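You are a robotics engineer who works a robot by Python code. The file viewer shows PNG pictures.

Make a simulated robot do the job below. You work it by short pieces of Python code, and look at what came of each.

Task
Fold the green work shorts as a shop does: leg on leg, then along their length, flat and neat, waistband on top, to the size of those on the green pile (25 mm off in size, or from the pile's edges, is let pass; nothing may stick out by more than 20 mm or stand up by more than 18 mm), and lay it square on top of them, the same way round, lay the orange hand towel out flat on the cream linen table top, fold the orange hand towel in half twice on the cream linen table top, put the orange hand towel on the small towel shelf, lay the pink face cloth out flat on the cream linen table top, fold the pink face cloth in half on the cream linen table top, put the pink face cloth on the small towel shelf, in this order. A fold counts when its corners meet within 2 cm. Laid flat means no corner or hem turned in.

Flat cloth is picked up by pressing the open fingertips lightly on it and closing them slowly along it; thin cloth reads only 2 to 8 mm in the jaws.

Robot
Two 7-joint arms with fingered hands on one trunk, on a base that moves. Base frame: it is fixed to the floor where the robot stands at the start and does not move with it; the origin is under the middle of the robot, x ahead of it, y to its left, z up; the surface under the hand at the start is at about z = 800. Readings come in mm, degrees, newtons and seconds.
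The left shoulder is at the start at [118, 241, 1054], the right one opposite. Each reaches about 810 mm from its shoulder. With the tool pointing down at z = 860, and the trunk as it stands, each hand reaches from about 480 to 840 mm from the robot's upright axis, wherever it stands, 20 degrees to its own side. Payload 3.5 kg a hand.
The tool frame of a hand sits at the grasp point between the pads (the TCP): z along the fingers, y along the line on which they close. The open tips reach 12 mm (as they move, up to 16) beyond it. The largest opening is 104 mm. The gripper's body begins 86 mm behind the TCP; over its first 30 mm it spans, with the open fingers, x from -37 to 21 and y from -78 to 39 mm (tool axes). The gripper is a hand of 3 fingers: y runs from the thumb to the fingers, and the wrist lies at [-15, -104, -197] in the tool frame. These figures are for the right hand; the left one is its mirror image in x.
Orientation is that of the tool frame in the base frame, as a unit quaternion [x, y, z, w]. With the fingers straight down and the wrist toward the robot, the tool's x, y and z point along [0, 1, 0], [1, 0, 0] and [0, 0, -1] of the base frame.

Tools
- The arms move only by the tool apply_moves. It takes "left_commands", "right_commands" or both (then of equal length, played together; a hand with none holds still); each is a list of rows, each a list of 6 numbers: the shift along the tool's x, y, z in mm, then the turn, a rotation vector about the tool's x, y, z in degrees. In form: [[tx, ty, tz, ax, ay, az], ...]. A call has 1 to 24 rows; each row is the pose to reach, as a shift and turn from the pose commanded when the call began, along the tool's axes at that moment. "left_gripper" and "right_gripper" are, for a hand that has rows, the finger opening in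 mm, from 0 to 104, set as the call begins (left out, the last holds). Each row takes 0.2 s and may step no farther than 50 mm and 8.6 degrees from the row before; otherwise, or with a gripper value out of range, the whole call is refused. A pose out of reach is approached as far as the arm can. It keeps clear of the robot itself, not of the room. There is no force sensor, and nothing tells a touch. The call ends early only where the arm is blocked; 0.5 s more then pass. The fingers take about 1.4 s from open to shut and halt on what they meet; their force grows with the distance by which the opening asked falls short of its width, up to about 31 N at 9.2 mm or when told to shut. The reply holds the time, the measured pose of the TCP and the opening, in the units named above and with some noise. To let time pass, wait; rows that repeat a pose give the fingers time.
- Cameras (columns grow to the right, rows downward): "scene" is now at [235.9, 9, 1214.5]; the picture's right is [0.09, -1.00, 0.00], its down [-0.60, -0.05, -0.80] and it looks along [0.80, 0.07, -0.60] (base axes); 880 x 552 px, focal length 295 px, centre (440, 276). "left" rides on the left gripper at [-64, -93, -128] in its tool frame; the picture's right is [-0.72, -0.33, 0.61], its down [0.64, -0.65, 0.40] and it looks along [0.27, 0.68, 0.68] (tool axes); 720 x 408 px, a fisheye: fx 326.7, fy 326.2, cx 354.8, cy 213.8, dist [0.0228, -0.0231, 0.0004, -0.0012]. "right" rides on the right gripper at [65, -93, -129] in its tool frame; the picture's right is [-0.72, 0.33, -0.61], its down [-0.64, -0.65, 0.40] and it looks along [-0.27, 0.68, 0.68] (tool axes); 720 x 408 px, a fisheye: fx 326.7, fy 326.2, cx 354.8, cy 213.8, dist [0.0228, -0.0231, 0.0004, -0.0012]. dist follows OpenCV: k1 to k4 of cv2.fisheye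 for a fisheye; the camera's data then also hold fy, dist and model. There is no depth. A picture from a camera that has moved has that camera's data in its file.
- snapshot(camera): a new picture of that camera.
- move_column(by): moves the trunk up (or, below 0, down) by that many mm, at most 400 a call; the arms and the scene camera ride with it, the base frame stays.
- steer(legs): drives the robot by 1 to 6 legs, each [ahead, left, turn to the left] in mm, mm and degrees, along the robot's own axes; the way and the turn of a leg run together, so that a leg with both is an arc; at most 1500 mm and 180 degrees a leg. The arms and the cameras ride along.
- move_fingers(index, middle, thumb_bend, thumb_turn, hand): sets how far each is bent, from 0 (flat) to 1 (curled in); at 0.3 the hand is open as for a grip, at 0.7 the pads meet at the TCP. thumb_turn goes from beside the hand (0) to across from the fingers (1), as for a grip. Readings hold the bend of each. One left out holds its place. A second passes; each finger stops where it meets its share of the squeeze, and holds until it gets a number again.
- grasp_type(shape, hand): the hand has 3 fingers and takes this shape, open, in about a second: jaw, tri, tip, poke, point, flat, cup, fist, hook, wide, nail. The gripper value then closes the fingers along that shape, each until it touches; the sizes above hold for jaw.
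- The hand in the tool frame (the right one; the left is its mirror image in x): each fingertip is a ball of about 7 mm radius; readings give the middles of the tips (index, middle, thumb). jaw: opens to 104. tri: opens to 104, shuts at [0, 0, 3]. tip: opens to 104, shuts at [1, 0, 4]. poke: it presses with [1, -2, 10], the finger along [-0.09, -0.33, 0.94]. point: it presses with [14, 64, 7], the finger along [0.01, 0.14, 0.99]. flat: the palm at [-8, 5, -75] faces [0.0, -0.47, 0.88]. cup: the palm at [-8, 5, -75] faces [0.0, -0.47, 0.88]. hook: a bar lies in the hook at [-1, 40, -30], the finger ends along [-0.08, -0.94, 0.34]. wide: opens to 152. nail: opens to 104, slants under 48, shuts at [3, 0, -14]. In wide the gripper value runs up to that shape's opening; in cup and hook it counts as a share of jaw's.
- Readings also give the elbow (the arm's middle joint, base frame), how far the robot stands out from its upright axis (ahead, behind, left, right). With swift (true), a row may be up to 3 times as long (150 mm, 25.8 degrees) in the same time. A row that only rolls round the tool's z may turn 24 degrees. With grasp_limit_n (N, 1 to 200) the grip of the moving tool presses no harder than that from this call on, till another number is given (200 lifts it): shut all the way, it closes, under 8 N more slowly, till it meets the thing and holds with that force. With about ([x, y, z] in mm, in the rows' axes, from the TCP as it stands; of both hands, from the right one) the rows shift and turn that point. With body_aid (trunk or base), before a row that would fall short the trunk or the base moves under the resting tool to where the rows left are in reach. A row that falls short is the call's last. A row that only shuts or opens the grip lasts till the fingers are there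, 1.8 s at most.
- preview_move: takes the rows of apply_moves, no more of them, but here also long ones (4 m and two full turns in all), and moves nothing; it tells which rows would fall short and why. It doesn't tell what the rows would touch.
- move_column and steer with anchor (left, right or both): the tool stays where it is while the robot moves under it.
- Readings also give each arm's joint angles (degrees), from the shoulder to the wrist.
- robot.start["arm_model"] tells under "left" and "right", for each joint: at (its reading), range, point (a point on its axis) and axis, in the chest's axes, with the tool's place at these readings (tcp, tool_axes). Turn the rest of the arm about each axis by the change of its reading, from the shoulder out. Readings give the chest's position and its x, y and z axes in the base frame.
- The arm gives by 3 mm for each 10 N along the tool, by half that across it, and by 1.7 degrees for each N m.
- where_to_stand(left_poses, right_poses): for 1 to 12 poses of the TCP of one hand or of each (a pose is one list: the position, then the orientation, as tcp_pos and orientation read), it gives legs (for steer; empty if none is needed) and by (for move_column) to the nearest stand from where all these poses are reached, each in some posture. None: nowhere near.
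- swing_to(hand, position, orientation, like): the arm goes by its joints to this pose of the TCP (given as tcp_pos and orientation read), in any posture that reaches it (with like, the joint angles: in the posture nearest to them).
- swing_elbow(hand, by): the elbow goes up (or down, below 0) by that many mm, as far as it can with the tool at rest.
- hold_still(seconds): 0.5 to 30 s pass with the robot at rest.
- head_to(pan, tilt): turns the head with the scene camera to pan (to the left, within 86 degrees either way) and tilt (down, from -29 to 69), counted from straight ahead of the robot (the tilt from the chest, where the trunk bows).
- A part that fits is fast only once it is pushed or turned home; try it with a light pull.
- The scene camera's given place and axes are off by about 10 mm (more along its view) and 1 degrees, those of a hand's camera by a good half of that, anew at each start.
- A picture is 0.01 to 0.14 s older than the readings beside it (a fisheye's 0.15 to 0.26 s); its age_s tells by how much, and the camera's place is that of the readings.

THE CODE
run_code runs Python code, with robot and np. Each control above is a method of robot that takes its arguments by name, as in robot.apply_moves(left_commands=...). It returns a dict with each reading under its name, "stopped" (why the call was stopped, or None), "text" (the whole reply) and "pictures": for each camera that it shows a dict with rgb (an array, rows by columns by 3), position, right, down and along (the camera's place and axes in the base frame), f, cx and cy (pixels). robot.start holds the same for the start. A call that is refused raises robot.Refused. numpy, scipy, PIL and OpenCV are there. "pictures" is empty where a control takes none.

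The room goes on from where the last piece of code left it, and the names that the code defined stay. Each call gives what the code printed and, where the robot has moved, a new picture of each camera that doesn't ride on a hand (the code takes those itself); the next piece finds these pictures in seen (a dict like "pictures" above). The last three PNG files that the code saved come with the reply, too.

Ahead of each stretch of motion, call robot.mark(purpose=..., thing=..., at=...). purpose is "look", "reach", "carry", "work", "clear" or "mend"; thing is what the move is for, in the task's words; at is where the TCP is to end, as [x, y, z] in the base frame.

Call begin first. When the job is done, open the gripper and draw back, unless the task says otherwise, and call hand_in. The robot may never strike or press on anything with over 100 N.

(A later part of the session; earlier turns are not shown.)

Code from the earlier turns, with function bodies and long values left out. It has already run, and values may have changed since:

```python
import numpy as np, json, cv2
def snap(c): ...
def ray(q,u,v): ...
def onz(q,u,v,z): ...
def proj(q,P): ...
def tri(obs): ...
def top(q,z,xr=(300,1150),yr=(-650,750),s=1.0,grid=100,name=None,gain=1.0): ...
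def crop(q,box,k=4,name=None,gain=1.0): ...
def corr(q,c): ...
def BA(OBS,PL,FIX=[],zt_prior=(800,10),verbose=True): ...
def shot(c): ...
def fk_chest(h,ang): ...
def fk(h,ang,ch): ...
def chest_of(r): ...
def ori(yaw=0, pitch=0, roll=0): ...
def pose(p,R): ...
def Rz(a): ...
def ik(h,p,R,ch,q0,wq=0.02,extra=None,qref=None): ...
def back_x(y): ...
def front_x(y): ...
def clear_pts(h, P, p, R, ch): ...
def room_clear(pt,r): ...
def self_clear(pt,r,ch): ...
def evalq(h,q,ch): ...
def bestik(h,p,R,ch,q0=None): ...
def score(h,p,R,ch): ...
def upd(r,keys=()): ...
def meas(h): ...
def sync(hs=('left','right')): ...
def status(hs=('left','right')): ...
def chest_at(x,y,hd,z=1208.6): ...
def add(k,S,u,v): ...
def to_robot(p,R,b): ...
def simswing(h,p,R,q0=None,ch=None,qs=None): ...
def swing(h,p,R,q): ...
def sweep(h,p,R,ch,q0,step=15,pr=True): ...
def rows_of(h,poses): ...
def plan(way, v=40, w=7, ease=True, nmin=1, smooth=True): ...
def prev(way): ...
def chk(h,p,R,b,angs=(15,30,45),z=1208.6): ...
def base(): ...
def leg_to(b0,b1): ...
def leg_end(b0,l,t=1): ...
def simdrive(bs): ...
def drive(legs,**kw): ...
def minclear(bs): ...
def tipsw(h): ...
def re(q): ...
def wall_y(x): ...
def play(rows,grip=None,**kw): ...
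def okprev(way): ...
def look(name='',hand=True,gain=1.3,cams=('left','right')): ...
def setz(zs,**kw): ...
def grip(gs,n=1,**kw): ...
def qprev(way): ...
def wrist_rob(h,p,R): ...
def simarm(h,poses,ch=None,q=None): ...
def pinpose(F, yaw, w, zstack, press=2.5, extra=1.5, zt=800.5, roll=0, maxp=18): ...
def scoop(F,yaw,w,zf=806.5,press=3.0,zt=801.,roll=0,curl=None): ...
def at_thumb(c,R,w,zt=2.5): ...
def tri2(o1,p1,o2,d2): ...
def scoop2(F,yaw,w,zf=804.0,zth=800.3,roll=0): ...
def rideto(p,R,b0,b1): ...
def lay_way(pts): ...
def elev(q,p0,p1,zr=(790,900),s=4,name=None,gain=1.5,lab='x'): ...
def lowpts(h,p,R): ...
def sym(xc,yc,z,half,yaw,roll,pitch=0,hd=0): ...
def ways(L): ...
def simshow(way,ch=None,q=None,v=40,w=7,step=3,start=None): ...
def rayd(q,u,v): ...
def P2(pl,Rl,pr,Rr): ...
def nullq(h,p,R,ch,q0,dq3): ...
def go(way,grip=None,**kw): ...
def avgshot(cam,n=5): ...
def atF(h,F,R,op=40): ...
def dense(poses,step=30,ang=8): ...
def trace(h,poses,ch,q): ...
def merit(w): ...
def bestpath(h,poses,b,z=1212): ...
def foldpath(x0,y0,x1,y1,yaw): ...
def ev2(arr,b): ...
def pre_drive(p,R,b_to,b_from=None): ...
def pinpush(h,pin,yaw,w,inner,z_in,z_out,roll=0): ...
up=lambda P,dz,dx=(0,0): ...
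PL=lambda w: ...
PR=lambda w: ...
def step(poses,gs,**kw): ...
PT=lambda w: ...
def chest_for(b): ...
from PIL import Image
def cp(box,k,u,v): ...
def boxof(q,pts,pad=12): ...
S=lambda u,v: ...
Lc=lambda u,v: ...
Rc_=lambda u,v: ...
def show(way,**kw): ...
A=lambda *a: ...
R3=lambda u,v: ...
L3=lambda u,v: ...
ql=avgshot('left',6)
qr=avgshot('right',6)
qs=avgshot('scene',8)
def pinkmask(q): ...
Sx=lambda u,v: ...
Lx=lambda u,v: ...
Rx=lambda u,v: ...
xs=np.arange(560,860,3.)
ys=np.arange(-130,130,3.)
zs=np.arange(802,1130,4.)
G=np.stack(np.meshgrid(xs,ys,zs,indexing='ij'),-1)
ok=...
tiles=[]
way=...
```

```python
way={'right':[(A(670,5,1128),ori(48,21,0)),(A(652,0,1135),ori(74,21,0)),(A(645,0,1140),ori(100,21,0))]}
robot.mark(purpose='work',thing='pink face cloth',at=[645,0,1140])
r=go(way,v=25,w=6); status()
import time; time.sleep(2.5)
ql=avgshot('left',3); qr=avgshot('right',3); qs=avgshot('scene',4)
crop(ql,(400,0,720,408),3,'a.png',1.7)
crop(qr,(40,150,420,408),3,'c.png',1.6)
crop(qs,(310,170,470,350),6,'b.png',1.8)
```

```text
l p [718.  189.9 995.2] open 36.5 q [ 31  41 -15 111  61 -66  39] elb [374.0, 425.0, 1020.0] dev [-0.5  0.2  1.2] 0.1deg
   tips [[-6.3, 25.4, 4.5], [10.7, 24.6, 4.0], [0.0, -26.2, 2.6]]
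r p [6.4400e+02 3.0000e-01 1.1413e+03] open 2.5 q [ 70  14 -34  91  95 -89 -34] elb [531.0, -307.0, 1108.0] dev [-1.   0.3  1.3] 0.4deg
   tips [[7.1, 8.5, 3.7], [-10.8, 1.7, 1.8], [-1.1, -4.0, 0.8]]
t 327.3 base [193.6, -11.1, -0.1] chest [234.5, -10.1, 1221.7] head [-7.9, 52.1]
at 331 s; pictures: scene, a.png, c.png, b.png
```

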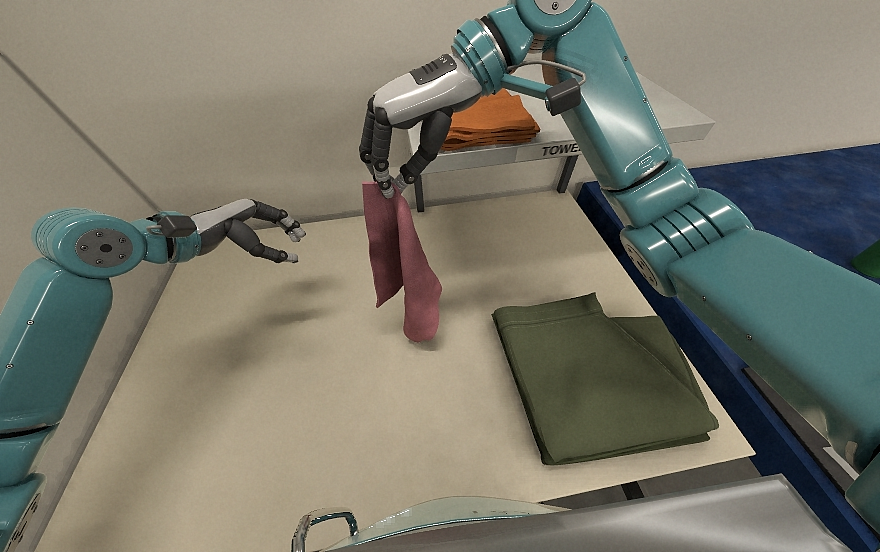

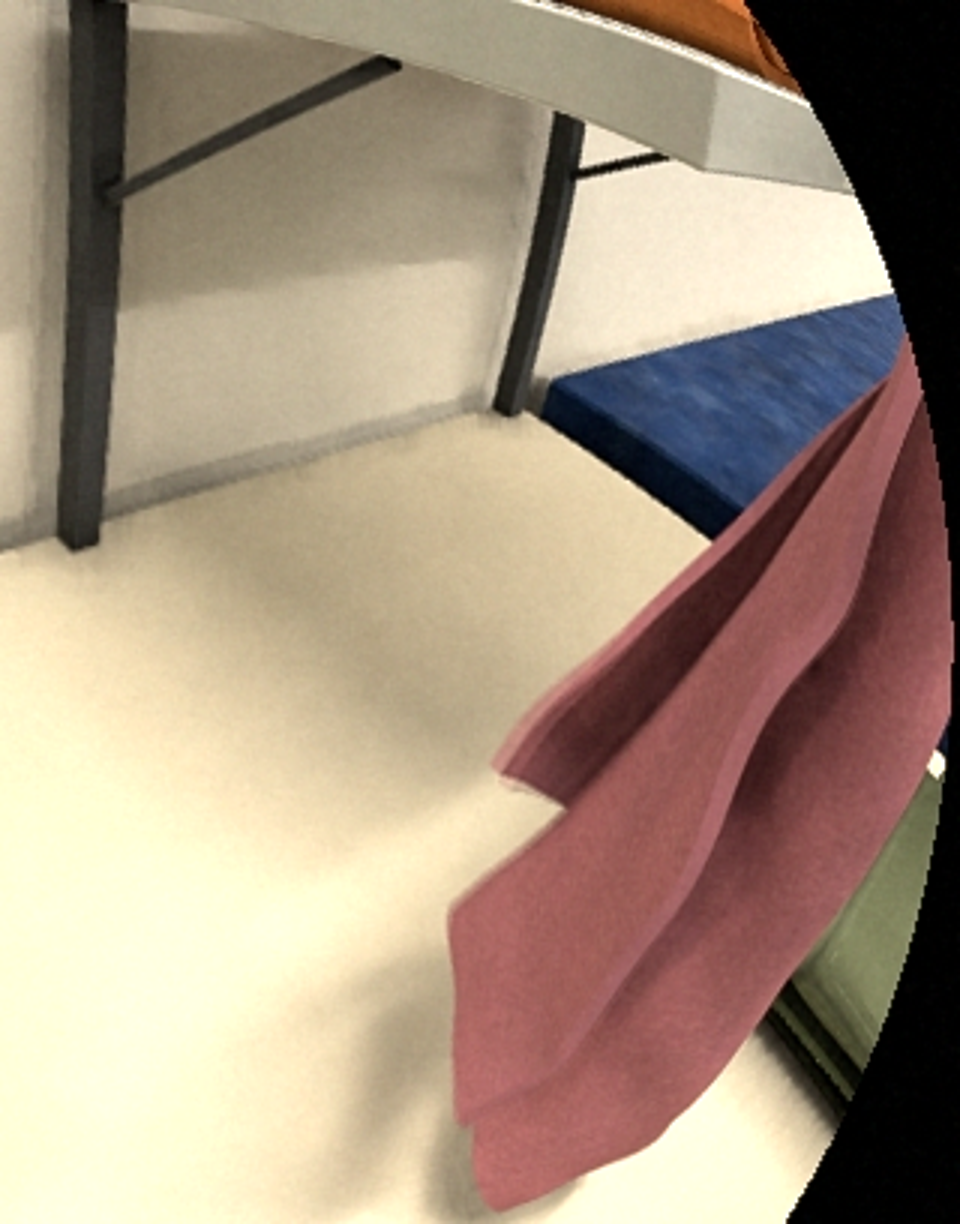

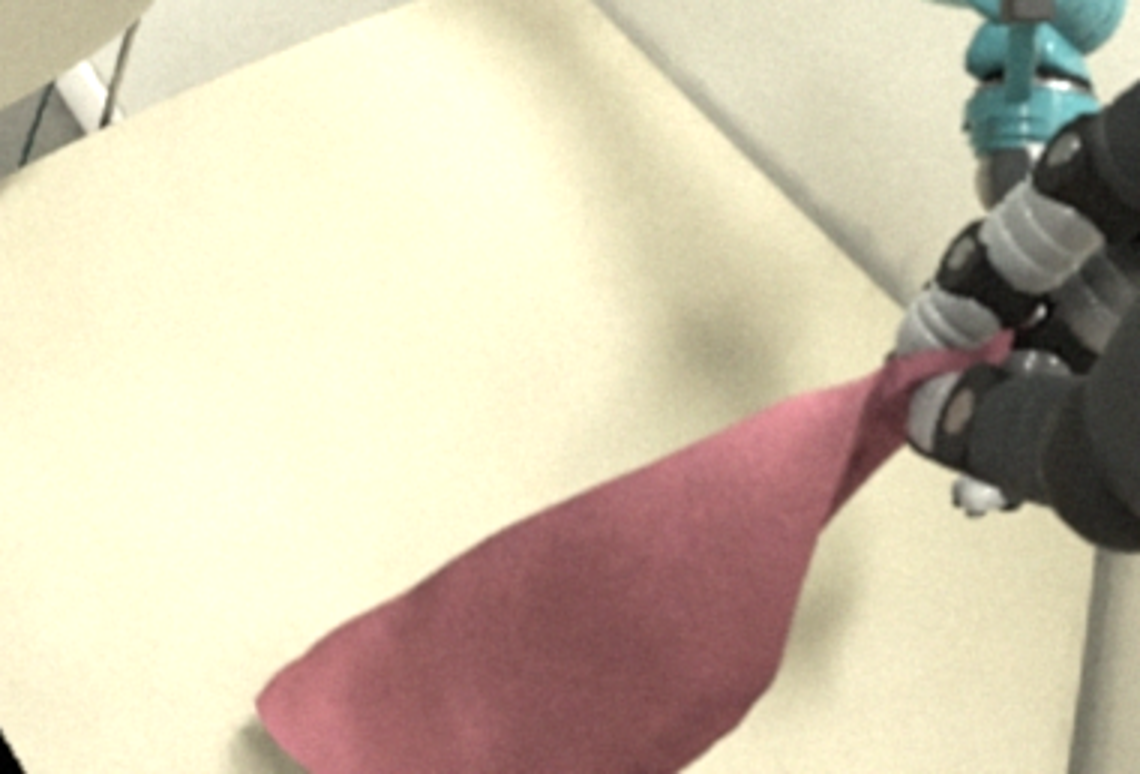

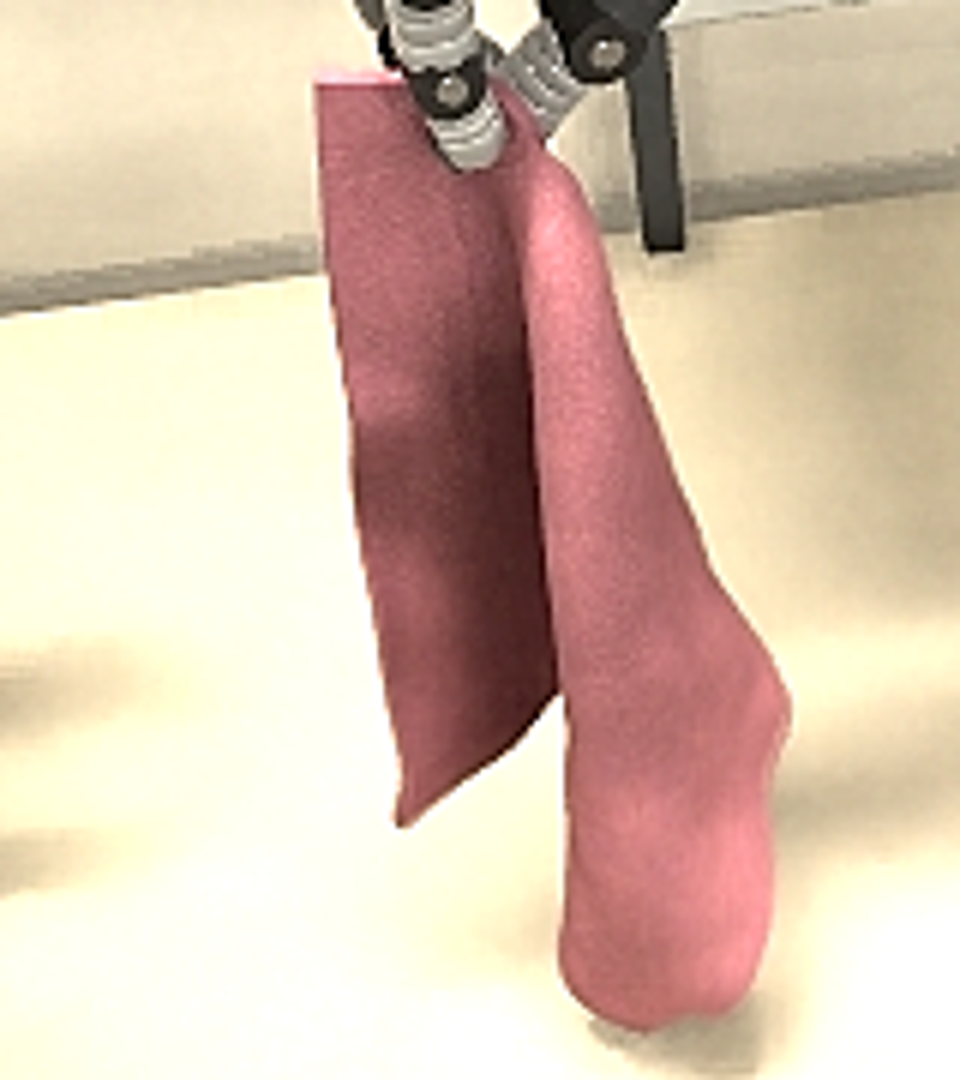

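```python
ql=avgshot('left',6); qs=avgshot('scene',6)
crop(ql,(500,180,700,408),5,'a.png',1.7)
crop(qs,(350,230,430,320),11,'b.png',1.8)
Sx=lambda u,v:(qs,*cp((310,170),6,u,v)); Lx=lambda u,v:(ql,*cp((400,0),3,u,v))
print('B corner',tri([Sx(402,826),Lx(465,1125)]))
print('E fold',tri([Sx(555,695),Lx(448,915)]))
print('hem',tri([Sx(368,600),Lx(690,880)]),tri([Sx(352,450),Lx(835,640)]))
```

```text
B corner (array([631.62796059,  68.12876256, 904.15161092]), [np.float64(0.5868815860520581), np.float64(0.5868815860518918)])
E fold (array([686.62385064,  20.92862512, 889.4457569 ]), [np.float64(3.2152354397293994), np.float64(3.2152354397293728)])
hem (array([ 634.69078585,   57.8267839 , 1002.13391169]), [np.float64(1.6402709851516597), np.float64(1.6402709851518043)]) (array([ 637.21475013,   49.97513471, 1054.30138221]), [np.float64(0.8396787047528805), np.float64(0.8396787047528962)])
at 335 s; pictures: a.png, b.png
```

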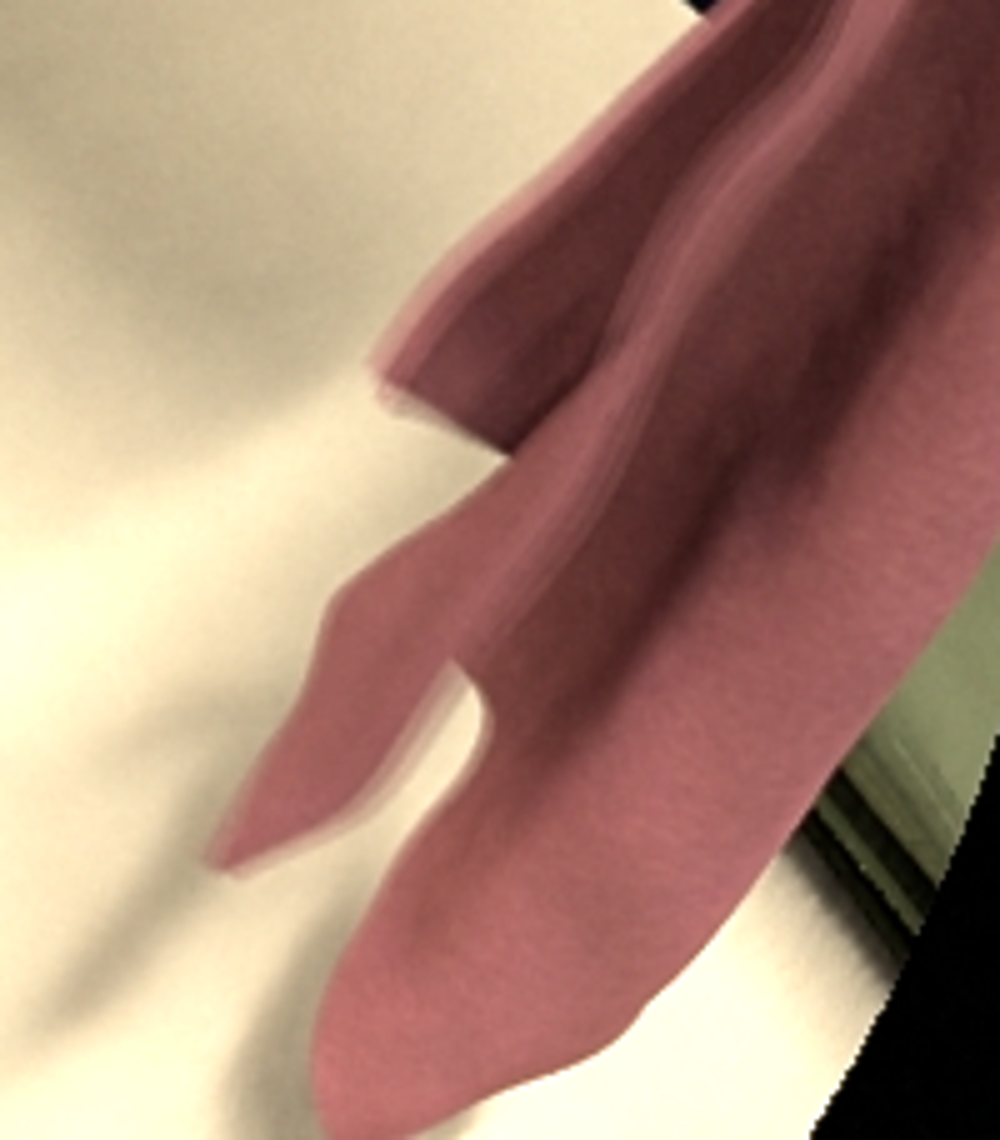

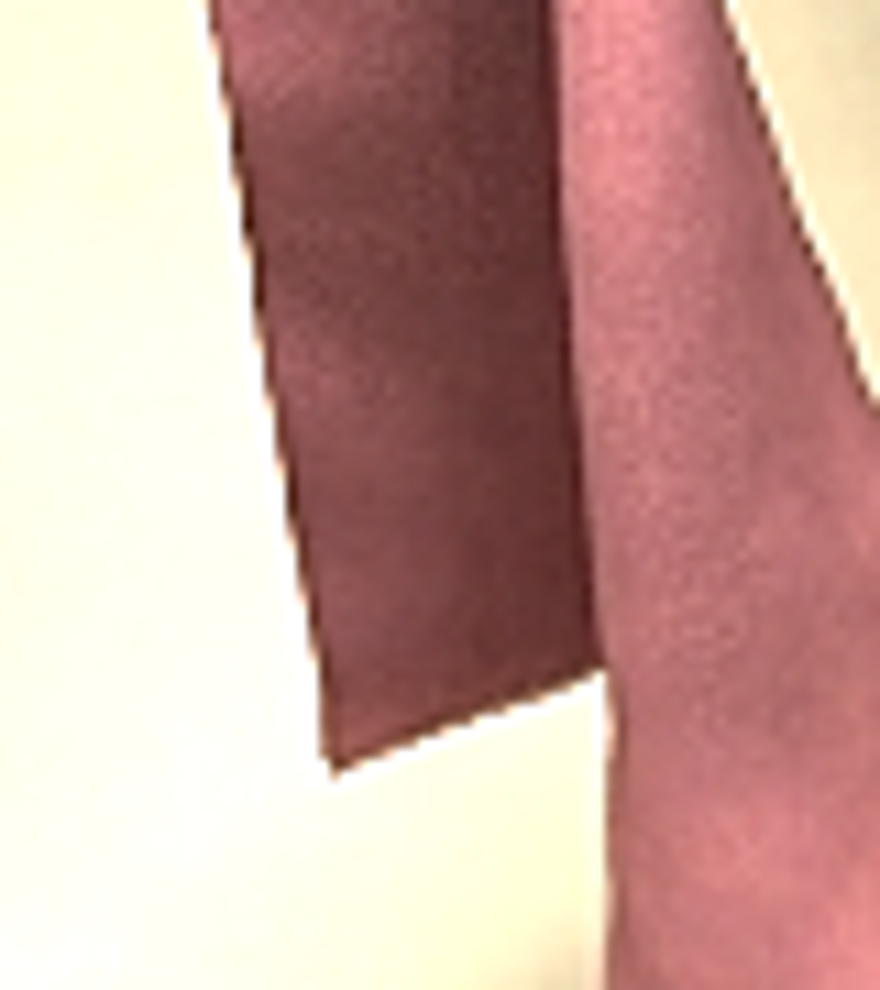

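```python
time.sleep(3)
q1=shot('left'); time.sleep(0.5); ql=avgshot('left',4); qs=avgshot('scene',5)
print((pinkmask(q1)^pinkmask(ql)).sum())
crop(ql,(500,180,700,408),5,'a.png',1.7)
crop(qs,(350,230,430,320),11,'b.png',1.8)
```

```text
514
at 335 s; pictures: a.png, b.png
```

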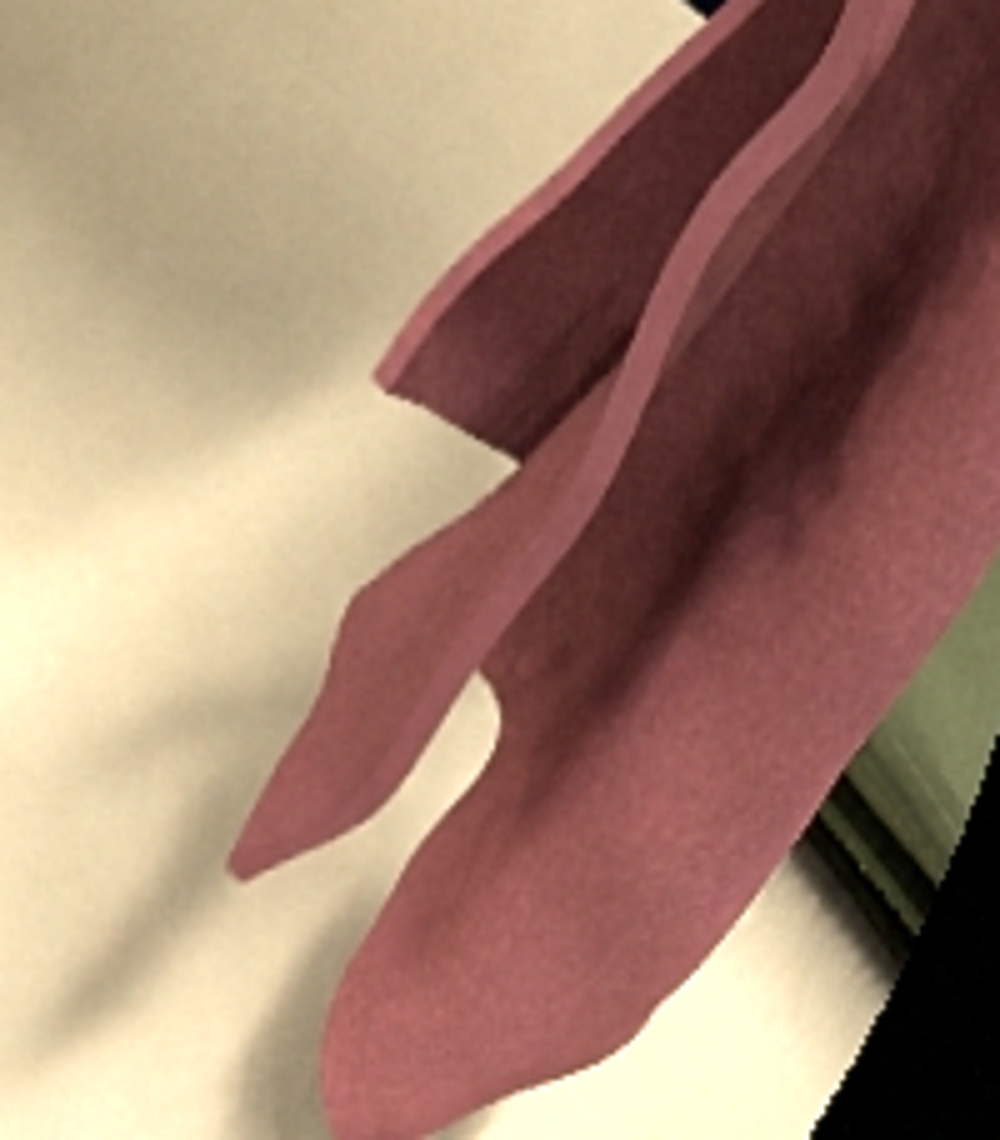

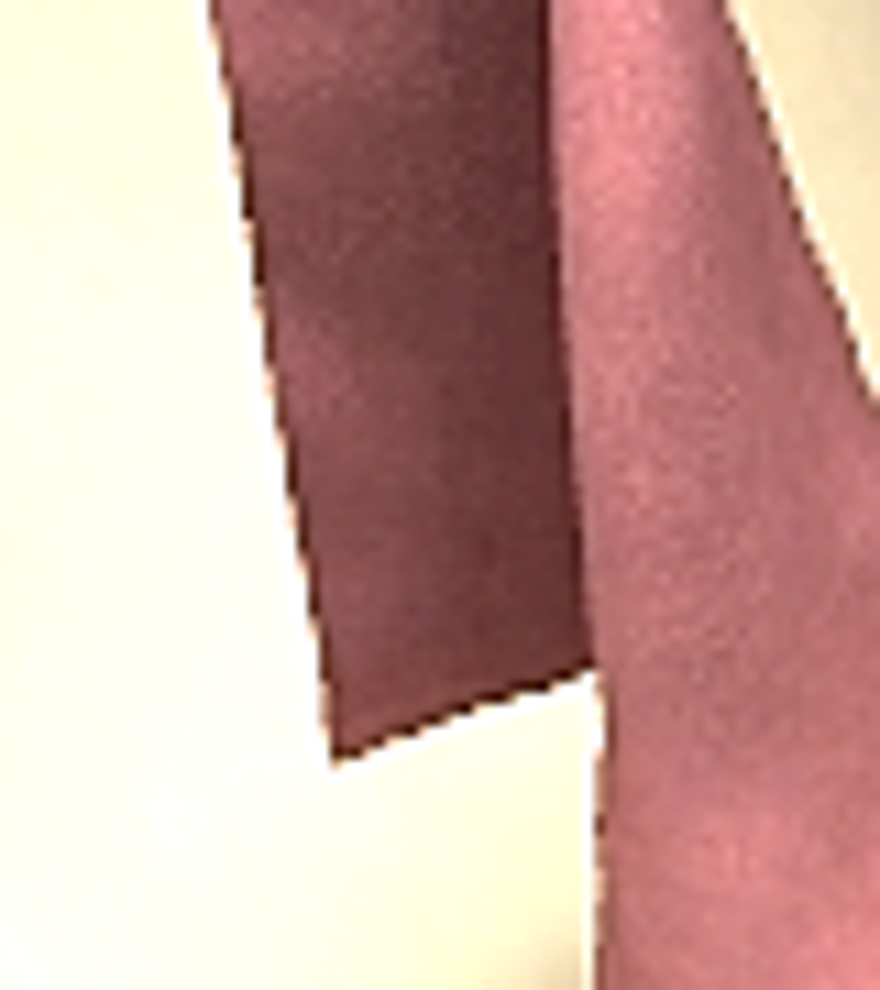

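```python
Sx=lambda u,v:cp((350,230),11,u,v); Lx=lambda u,v:cp((500,180),5,u,v)
def match(qa,pa,qb,poly):
    """point pa in qa against polyline in qb"""
    poly=np.array(poly,float); best=None
    for i in range(len(poly)-1):
        for t in np.linspace(0,1,25):
            pb=poly[i]*(1-t)+poly[i+1]*t; p,e=tri([(qa,*pa),(qb,*pb)])
            if best is None or e[0]<best[1]: best=(p,e[0])
    return best
print('corner',tri([(qs,*Sx(333,768)),(ql,*Lx(237,872))]))
hemB=[Lx(*p) for p in [(237,872),(365,800),(470,650),(570,510),(630,380),(670,280),(720,195),(830,100),(880,10)]]
for s in [(322,680),(305,580),(285,470),(262,330),(235,150),(215,20)]:
    p,e=match(qs,Sx(*s),ql,hemB); print('B',np.round(p),round(e,1))
hemE=[Lx(*p) for p in [(230,868),(275,780),(325,690),(352,598)]]
for s in [(400,742),(480,712),(590,668)]:
    p,e=match(qs,Sx(*s),ql,hemE); print('E',np.round(p),round(e,1))
```

```text
corner (array([649.13290538,  62.29327147, 902.62119881]), [np.float64(1.0575825380082629), np.float64(1.057582538008377)])
B [643.  58. 935.] 0.0
B [645.  56. 958.] 0.2
B [647.  55. 982.] 0.1
B [ 650.   52. 1010.] 0.1
B [ 650.   48. 1045.] 0.0
B [ 648.   46. 1066.] 2.5
E [655.  52. 898.] 0.1
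E [661.  39. 895.] 0.0
E [668.  20. 893.] 0.1
at 335 s; pictures: none, as the robot has not moved
```

```python
Rg=ori(22,0,-66); pg=A(652,39,920)
way={'left':[(A(668,150,968),ori(12,2,-56)),(pg-Rg[:,2]*62,Rg),(pg-Rg[:,2]*36,Rg)]}
rows,res=show(way,v=25,w=6)
show({'left':way['left']+[(pg,Rg)]},v=25,w=6)
robot.mark(purpose='reach',thing='pink face cloth',at=[652,39,920])
r=go(way,v=25,w=6); status()
ql=avgshot('left',4); qs=avgshot('scene',4)
crop(ql,(240,130,520,408),4,'a.png',1.7)
crop(qs,(320,230,440,350),8,'b.png',1.6)
```

```text
left {'wall': 112, 'table': 100, 'self': 107, 'lim': 13} [ -6  12 -13 127  23 -42  62] [217 286 924]
left {'wall': 112, 'table': 91, 'self': 94, 'lim': 12} [ -4   7 -17 122  18 -40  61] [228 259 919]
l p [639.   69.2 936.1] open 36.5 q [ -6  13 -14 128  22 -42  63] elb [218.0, 290.0, 924.0] dev [-0.7 -0.3  1.5] 0.4deg
   tips [[-6.3, 25.4, 4.5], [10.7, 24.6, 4.0], [0.0, -26.2, 2.6]]
r p [6.4420e+02 3.0000e-01 1.1411e+03] open 0.5 q [ 70  14 -34  91  95 -89 -34] elb [531.0, -307.0, 1108.0] dev [-0.8  0.3  1.1] 0.5deg
   tips [[8.2, 7.4, 3.6], [-10.8, 3.4, 1.6], [-1.6, -3.4, 1.2]]
t 337.6 base [193.6, -11.1, -0.1] chest [234.8, -10.0, 1221.1] head [-7.9, 52.1]
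at 338 s; pictures: scene, a.png, b.png
```

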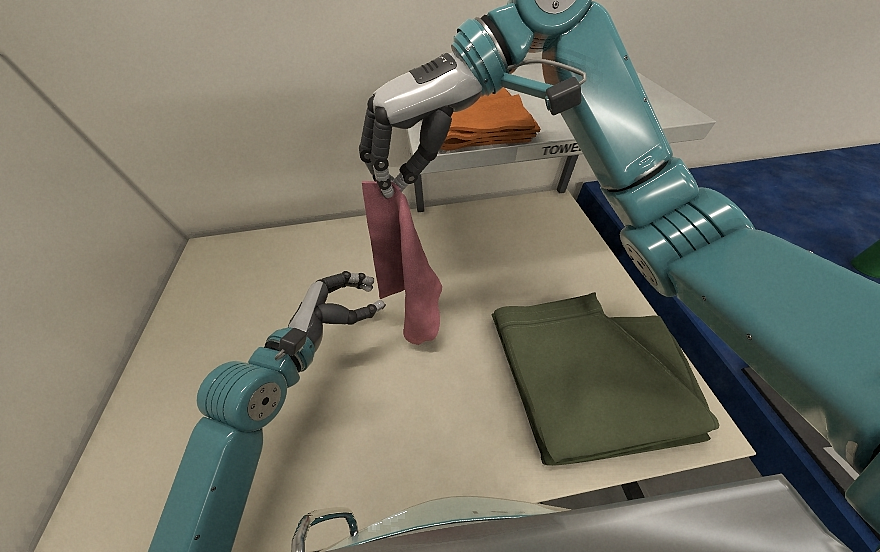

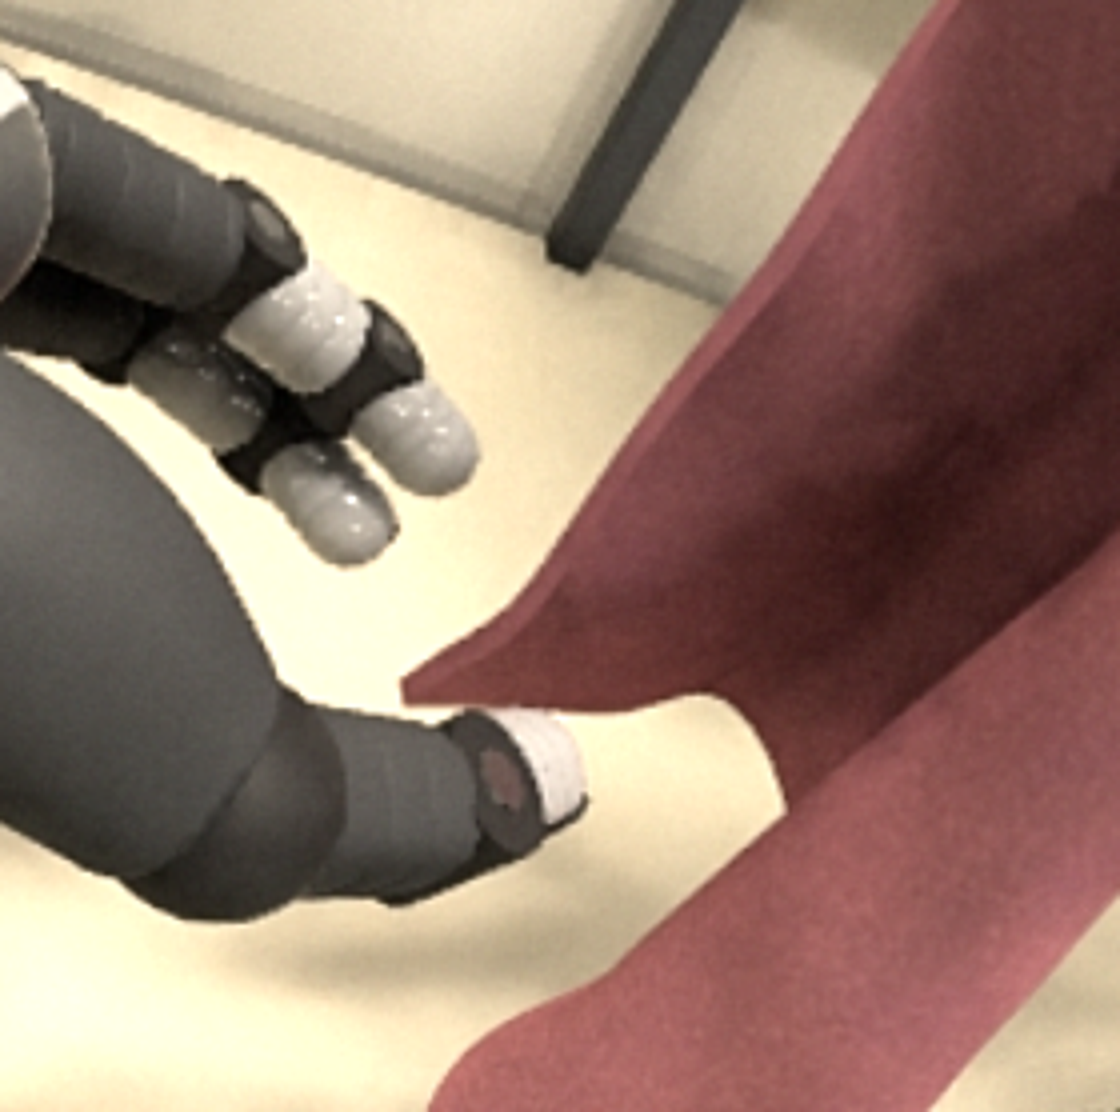

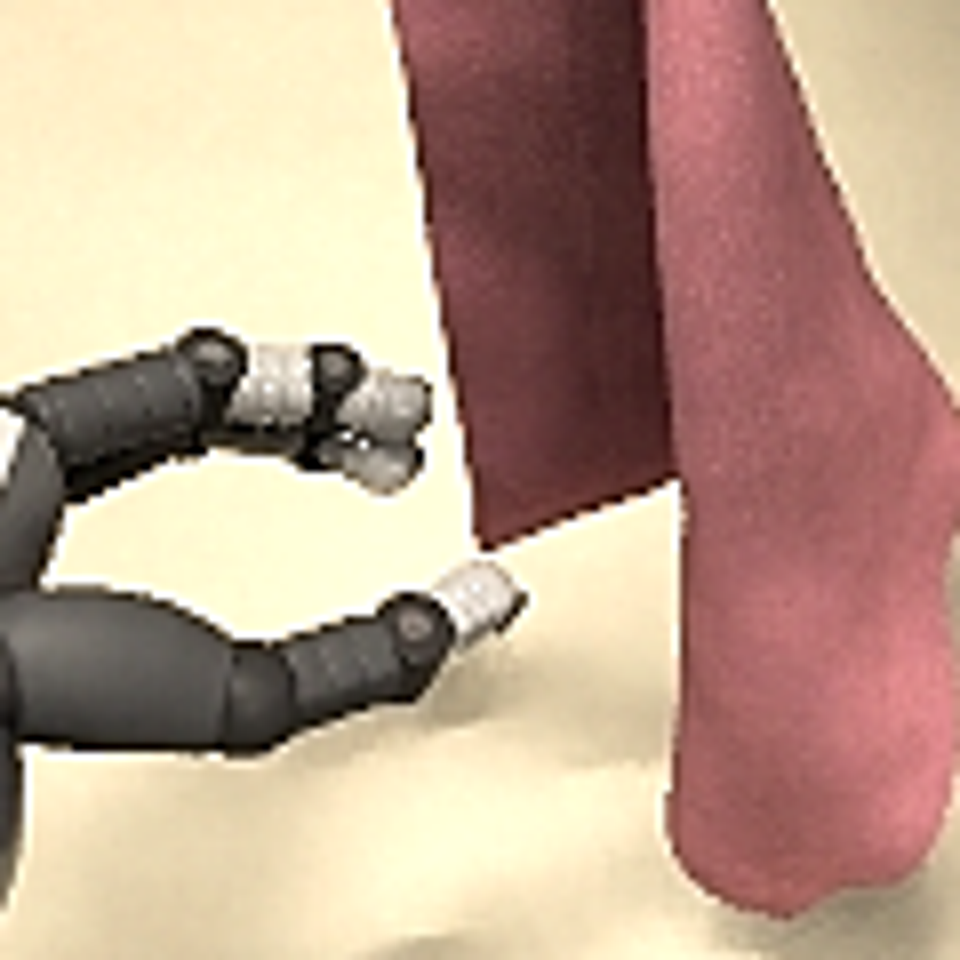

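```python
Sx=lambda u,v:cp((320,230),8,u,v); Lx=lambda u,v:cp((240,130),4,u,v)
c,e=tri([(qs,*Sx(482,552)),(ql,*Lx(402,692))]); print(c,e,'in grasp frame',np.round(Rg.T@(c-pg),1))
hemB=[Lx(*p) for p in [(402,685),(520,610),(590,520),(660,420),(760,290)]]
for s in [(474,490),(464,430),(455,370)]:
    p,e=match(qs,Sx(*s),ql,hemB); print('B',np.round(p),round(e,1),np.round(Rg.T@(p-pg),1))
hemE=[Lx(*p) for p in [(402,703),(620,713),(700,695)]]
for s in [(540,528),(600,505),(670,482)]:
    p,e=match(qs,Sx(*s),ql,hemE); print('E',np.round(p),round(e,1),np.round(Rg.T@(p-pg),1))
```

```text
[649.20084887  62.55425939 904.12195913] [np.float64(0.5681054955396566), np.float64(0.5681054955395791)] in grasp frame [ 23.8   6.2 -14.5]
B [642.  58. 937.] 0.1 [ -6.9  -2.1 -26.2]
B [644.  56. 956.] 0.0 [-25.5  -1.3 -32.1]
B [646.  54. 974.] 0.1 [-42.2   0.2 -37. ]
E [620.  42. 951.] 0.0 [-22.1 -28.2 -25.6]
E [686.  40. 863.] 0.0 [47.  32.3 33.8]
E [675.  20. 886.] 0.0 [20.9 14.  37.5]
at 338 s; pictures: none, as the robot has not moved
```

```python
r=go({'left':[(pg+A(0,1,0),Rg)]},v=14,w=6,grip={'left':28})
r=grip({'left':0},grasp_limit_n=14); status()
ql=avgshot('left',4); qs=avgshot('scene',4)
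crop(ql,(240,130,520,408),4,'a.png',1.7)
crop(qs,(320,160,460,360),6,'b.png',1.6)
```

```text
l p [651.3  39.9 921.9] open 0.0 q [ -2  13 -20 122  14 -38  70] elb [237.0, 287.0, 923.0] dev [-0.7 -0.1  1.9] 0.4deg
   tips [[-7.1, 5.4, 5.2], [10.6, 3.5, 4.7], [-0.5, -9.3, 5.1]]
r p [ 644.1    0.  1141.6] open 0.5 q [ 70  14 -34  91  95 -89 -34] elb [530.0, -307.0, 1108.0] dev [-0.9  0.   1.6] 0.5deg
   tips [[8.2, 7.4, 3.6], [-10.8, 3.4, 1.6], [-1.6, -3.4, 1.2]]
t 340.4 base [193.6, -11.1, -0.1] chest [234.3, -10.2, 1222.3] head [-7.9, 52.1]
at 341 s; pictures: scene, a.png, b.png
```

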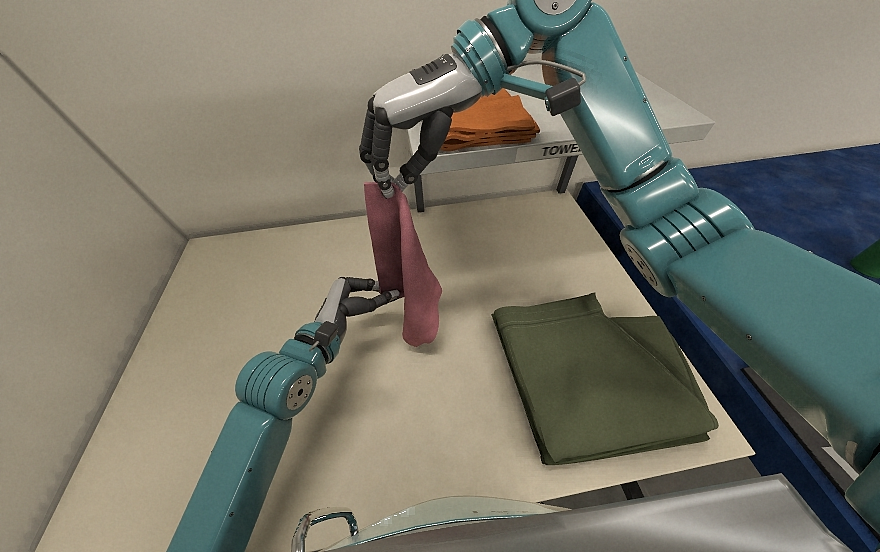

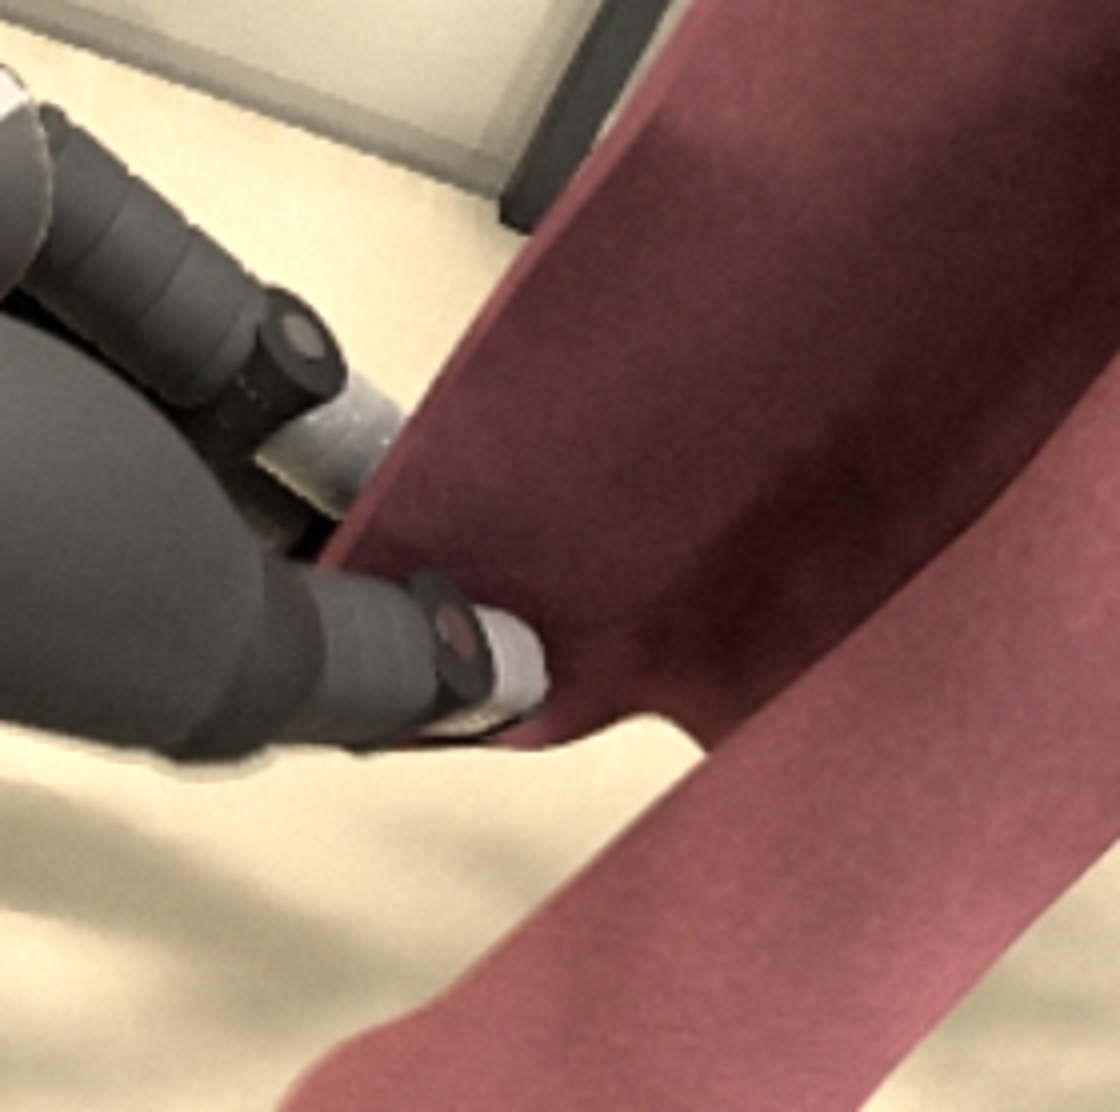

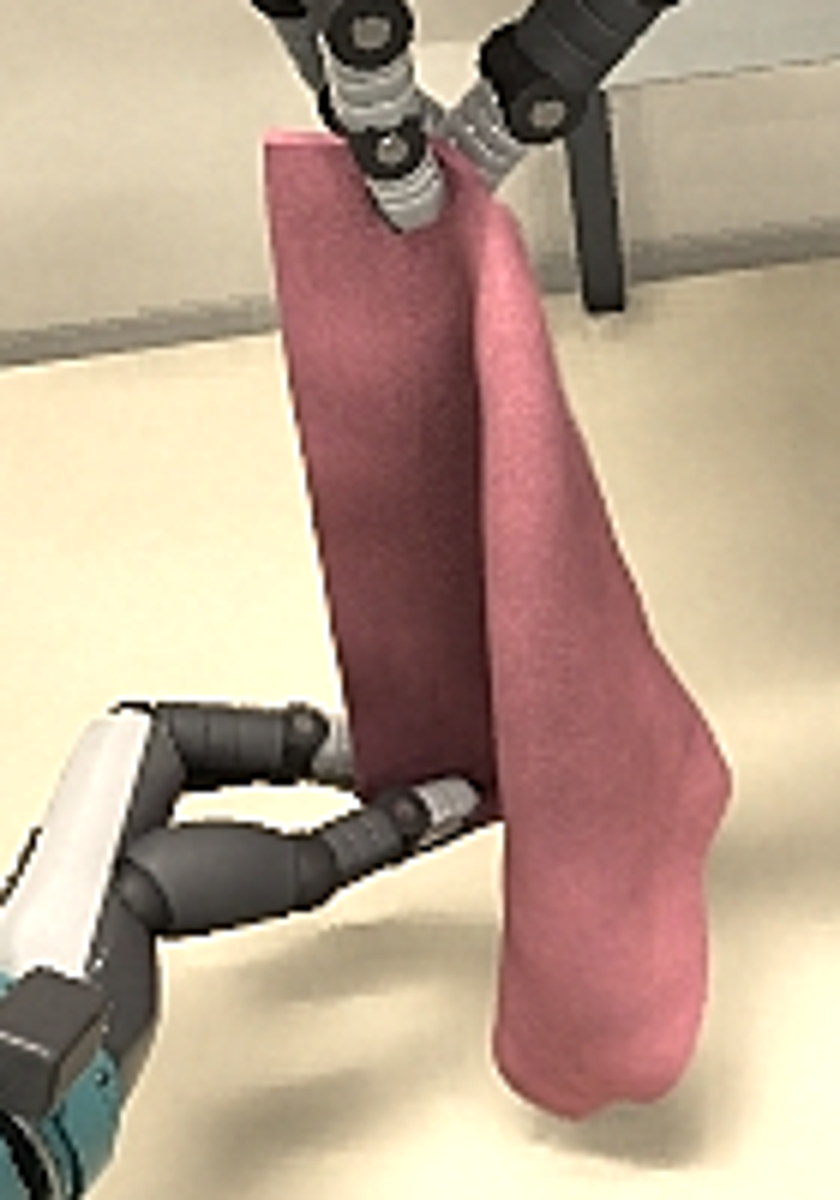

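```python
def pair(C,th,d,Rl,Rr,hd=0):
    n=Rz(hd)@A(0,np.cos(np.radians(th)),np.sin(np.radians(th)))
    return P2(A(*C)+n*d/2,Rl,A(*C)-n*d/2,Rr)
for xs_,Rl in ((545,ori(-20,0,-50)),(560,ori(-25,0,-45)),(560,ori(-35,5,-35))):
    spread=[pair((630,35,1045),-58,218,ori(8,0,-62),ori(98,26,0)),pair((595,52,1062),-30,214,ori(-8,0,-56),ori(95,32,0)),pair((xs_,62,1072),0,214,Rl,ori(92,38,0))]
    print(xs_); rows,res=show(ways(spread),v=25,w=6)
    lay=[pair((xs_,65,1030),0,214,Rl,ori(92,38,0)),pair((xs_+70,68,950),0,214,ori(-15,-3,-32),ori(85,38,0)),pair((xs_+150,72,870),0,214,ori(-10,-8,-15),ori(76,36,0)),pair((765,75,822),0,214,ori(-5,-12,-5),ori(70,34,0))]
    show(ways(spread+lay),v=25,w=6)
```

```text
545
left {'wall': 5, 'table': 90, 'self': 117, 'lim': 9} [  6  81  -2 134 110 -41  29] [ 282  528 1171]
right {'shelf': 68, 'lim': 18} [ 32  28 -19 125  96 -73 -35] [ 396 -384  988]
left {'wall': 4, 'table': 73, 'self': 117, 'lim': 9} [ 52  29 -50  77  42 -69  31] [ 462  356 1039]
right {'table': 45, 'shelf': 68, 'self': 117, 'lim': 18} [ 40   7 -22  53  89 -57 -85] [ 443 -277  985]
560
left {'wall': 19, 'table': 90, 'self': 117, 'lim': 14} [ 26  72 -15 130 105 -55  29] [ 313  515 1134]
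right {'shelf': 68, 'lim': 22} [ 34  27 -20 122  97 -73 -36] [ 405 -379  991]
left {'wall': 17, 'table': 73, 'self': 117, 'lim': 12} [ 52  29 -51  77  42 -68  31] [ 462  357 1040]
right {'table': 45, 'shelf': 68, 'self': 117, 'lim': 22} [ 40   7 -22  53  89 -57 -85] [ 443 -277  985]
560
left {'wall': 20, 'table': 90, 'self': 117, 'lim': 13} [ 32  69 -17 131 101 -60  24] [ 328  510 1129]
right {'shelf': 68, 'lim': 22} [ 34  27 -20 122  97 -73 -36] [ 405 -379  991]
left {'wall': 19, 'table': 73, 'self': 117, 'lim': 12} [ 52  29 -50  77  42 -69  31] [ 462  356 1039]
right {'table': 45, 'shelf': 68, 'self': 117, 'lim': 22} [ 40   7 -22  53  89 -57 -85] [ 443 -277  985]
at 341 s; pictures: none, as the robot has not moved
```

```python
for xs_,yc,Rl in ((590,35,ori(-10,0,-50)),(600,30,ori(-5,0,-55)),(600,30,ori(-20,10,-40))):
    spread=[pair((638,22,1045),-58,218,ori(12,0,-64),ori(98,26,0)),pair((620,yc-3,1058),-30,214,ori(3,0,-60),ori(95,32,0)),pair((xs_,yc,1055),0,214,Rl,ori(92,38,0))]
    print(xs_); rows,res=show(ways(spread),v=25,w=6)
    lay=[pair((xs_,yc+3,1025),0,214,Rl,ori(90,38,0)),pair((xs_+60,yc+12,950),0,214,ori(-10,-3,-34),ori(80,38,0)),pair((xs_+135,yc+22,870),0,214,ori(-8,-8,-15),ori(68,36,0)),pair((xs_+205,yc+30,822),0,214,ori(-5,-12,-5),ori(58,34,-10))]
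    show(ways(spread+lay),v=25,w=6)
```

```text
590
left {'wall': 38, 'table': 90, 'self': 116, 'lim': 9} [ 21  63 -14 134  81 -50  53] [ 315  497 1089]
right {'shelf': 66, 'lim': 25} [ 34  28 -17 114 101 -77 -45] [ 405 -385  994]
left {'wall': 37, 'table': 73, 'self': 116, 'lim': 9} [ 56  23 -51  66  42 -66  27] [ 483  329 1048]
right {'table': 38, 'shelf': 66, 'self': 113, 'lim': 25} [ 34   6 -21  63  79 -42 -82] [ 419 -274  967]
600
left {'wall': 44, 'table': 90, 'self': 116, 'lim': 9} [ 16  60 -12 135  75 -47  59] [ 308  490 1073]
right {'shelf': 63, 'lim': 25} [ 36  28 -17 111 102 -78 -46] [ 410 -384  997]
left {'wall': 45, 'table': 73, 'self': 116, 'lim': 9} [ 58  21 -51  62  43 -65  25] [ 491  318 1053]
right {'table': 38, 'shelf': 62, 'self': 113, 'lim': 25} [ 37   6 -20  59  81 -42 -85] [ 428 -272  973]
600
left {'wall': 45, 'table': 90, 'self': 116, 'lim': 8} [ 26  61 -18 136  72 -53  50] [ 331  490 1084]
right {'shelf': 64, 'lim': 25} [ 36  28 -17 111 102 -78 -46] [ 410 -384  997]
left {'wall': 45, 'table': 73, 'self': 116, 'lim': 7} [ 58  21 -51  62  43 -65  25] [ 491  318 1053]
right {'table': 38, 'shelf': 62, 'self': 113, 'lim': 25} [ 37   6 -20  59  81 -42 -85] [ 428 -272  973]
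at 341 s; pictures: none, as the robot has not moved
```

```python
xs_,yc=595,30
spread=[pair((638,22,1045),-58,218,ori(12,0,-64),ori(98,26,0)),pair((622,yc-3,1058),-30,214,ori(4,0,-61),ori(95,32,0)),pair((xs_,yc,1058),0,214,ori(-6,0,-56),ori(92,38,0))]
rows,res=show(ways(spread[:2]),v=25,w=6)
robot.mark(purpose='work',thing='pink face cloth',at=[595,137,1058])
r=go(ways(spread[:2]),v=22,w=6); status()
rows,res=show(ways(spread[2:]),v=25,w=6)
```

```text
left {'wall': 82, 'table': 90, 'self': 115, 'lim': 12} [  8  49 -15 132  57 -42  65] [ 287  452 1016]
right {'shelf': 65, 'lim': 25} [ 52  25 -22 105 101 -84 -38] [ 471 -369 1044]
l p [ 620.5  119.8 1005.8] open 0.0 q [  8  48 -14 132  57 -42  65] elb [286.0, 452.0, 1016.0] dev [-1.5  0.1  1.3] 0.2deg
   tips [[-6.1, 2.4, 3.5], [10.9, 3.2, 5.2], [0.3, -8.4, 4.3]]
r p [ 621.4  -65.9 1113.6] open 0.5 q [ 52  25 -22 105 101 -84 -37] elb [471.0, -368.0, 1044.0] dev [-0.6 -0.2  2.1] 0.2deg
   tips [[8.2, 7.4, 3.6], [-10.8, 3.4, 1.6], [-1.6, -3.4, 1.2]]
t 342.9 base [193.6, -11.1, -0.1] chest [234.3, -10.3, 1222.3] head [-7.9, 52.1]
left {'wall': 43, 'lim': 9} [ 15  61 -11 135  78 -46  57] [ 304  491 1074]
right {'shelf': 65, 'lim': 31} [ 35  28 -17 112 102 -77 -45] [ 408 -385  996]
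at 343 s; pictures: scene
```

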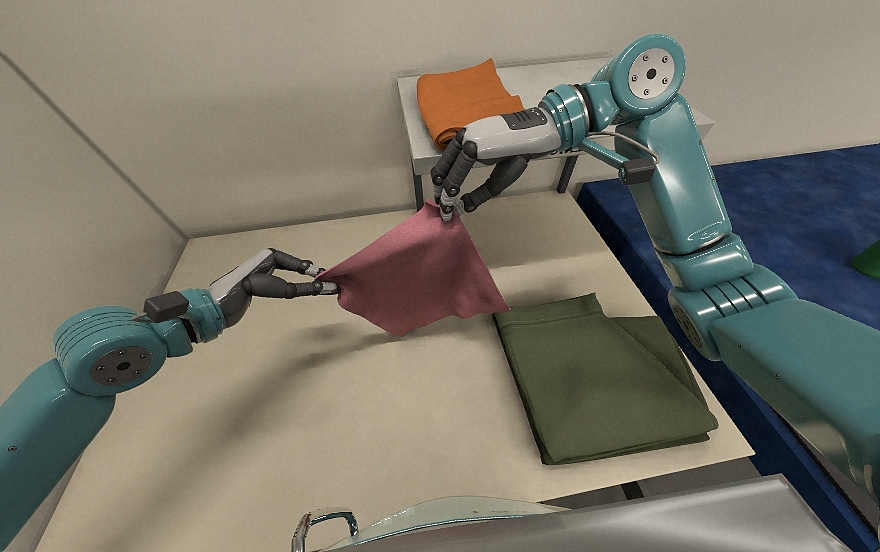

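```python
r=go(ways(spread[2:]),v=20,w=6); status()
time.sleep(2)
ql=avgshot('left',3); qr=avgshot('right',3); qs=avgshot('scene',4)
crop(qs,(290,210,520,400),5,'b.png',1.5)
Image.fromarray(np.clip(ql['rgb']*1.4,0,255).astype(np.uint8)).resize((1080,612)).save('a.png'); Image.fromarray(np.clip(qr['rgb']*1.4,0,255).astype(np.uint8)).resize((1080,612)).save('c.png')
```

```text
l p [ 593.8  137.5 1059.1] open 0.0 q [ 14  61 -10 135  78 -46  57] elb [302.0, 492.0, 1074.0] dev [-1.2  0.5  1.1] 0.4deg
   tips [[-6.1, 4.0, 5.3], [10.9, 3.2, 5.2], [0.3, -8.4, 4.3]]
r p [ 593.9  -76.6 1059.3] open 0.5 q [ 35  28 -17 113 102 -78 -45] elb [408.0, -385.0, 996.0] dev [-1.1  0.4  1.3] 0.3deg
   tips [[8.2, 7.4, 3.6], [-10.8, 3.4, 1.6], [-1.6, -3.4, 1.2]]
t 347.8 base [193.6, -11.1, -0.1] chest [234.2, -10.2, 1222.3] head [-7.9, 52.1]
at 349 s; pictures: scene, b.png, a.png, c.png
```

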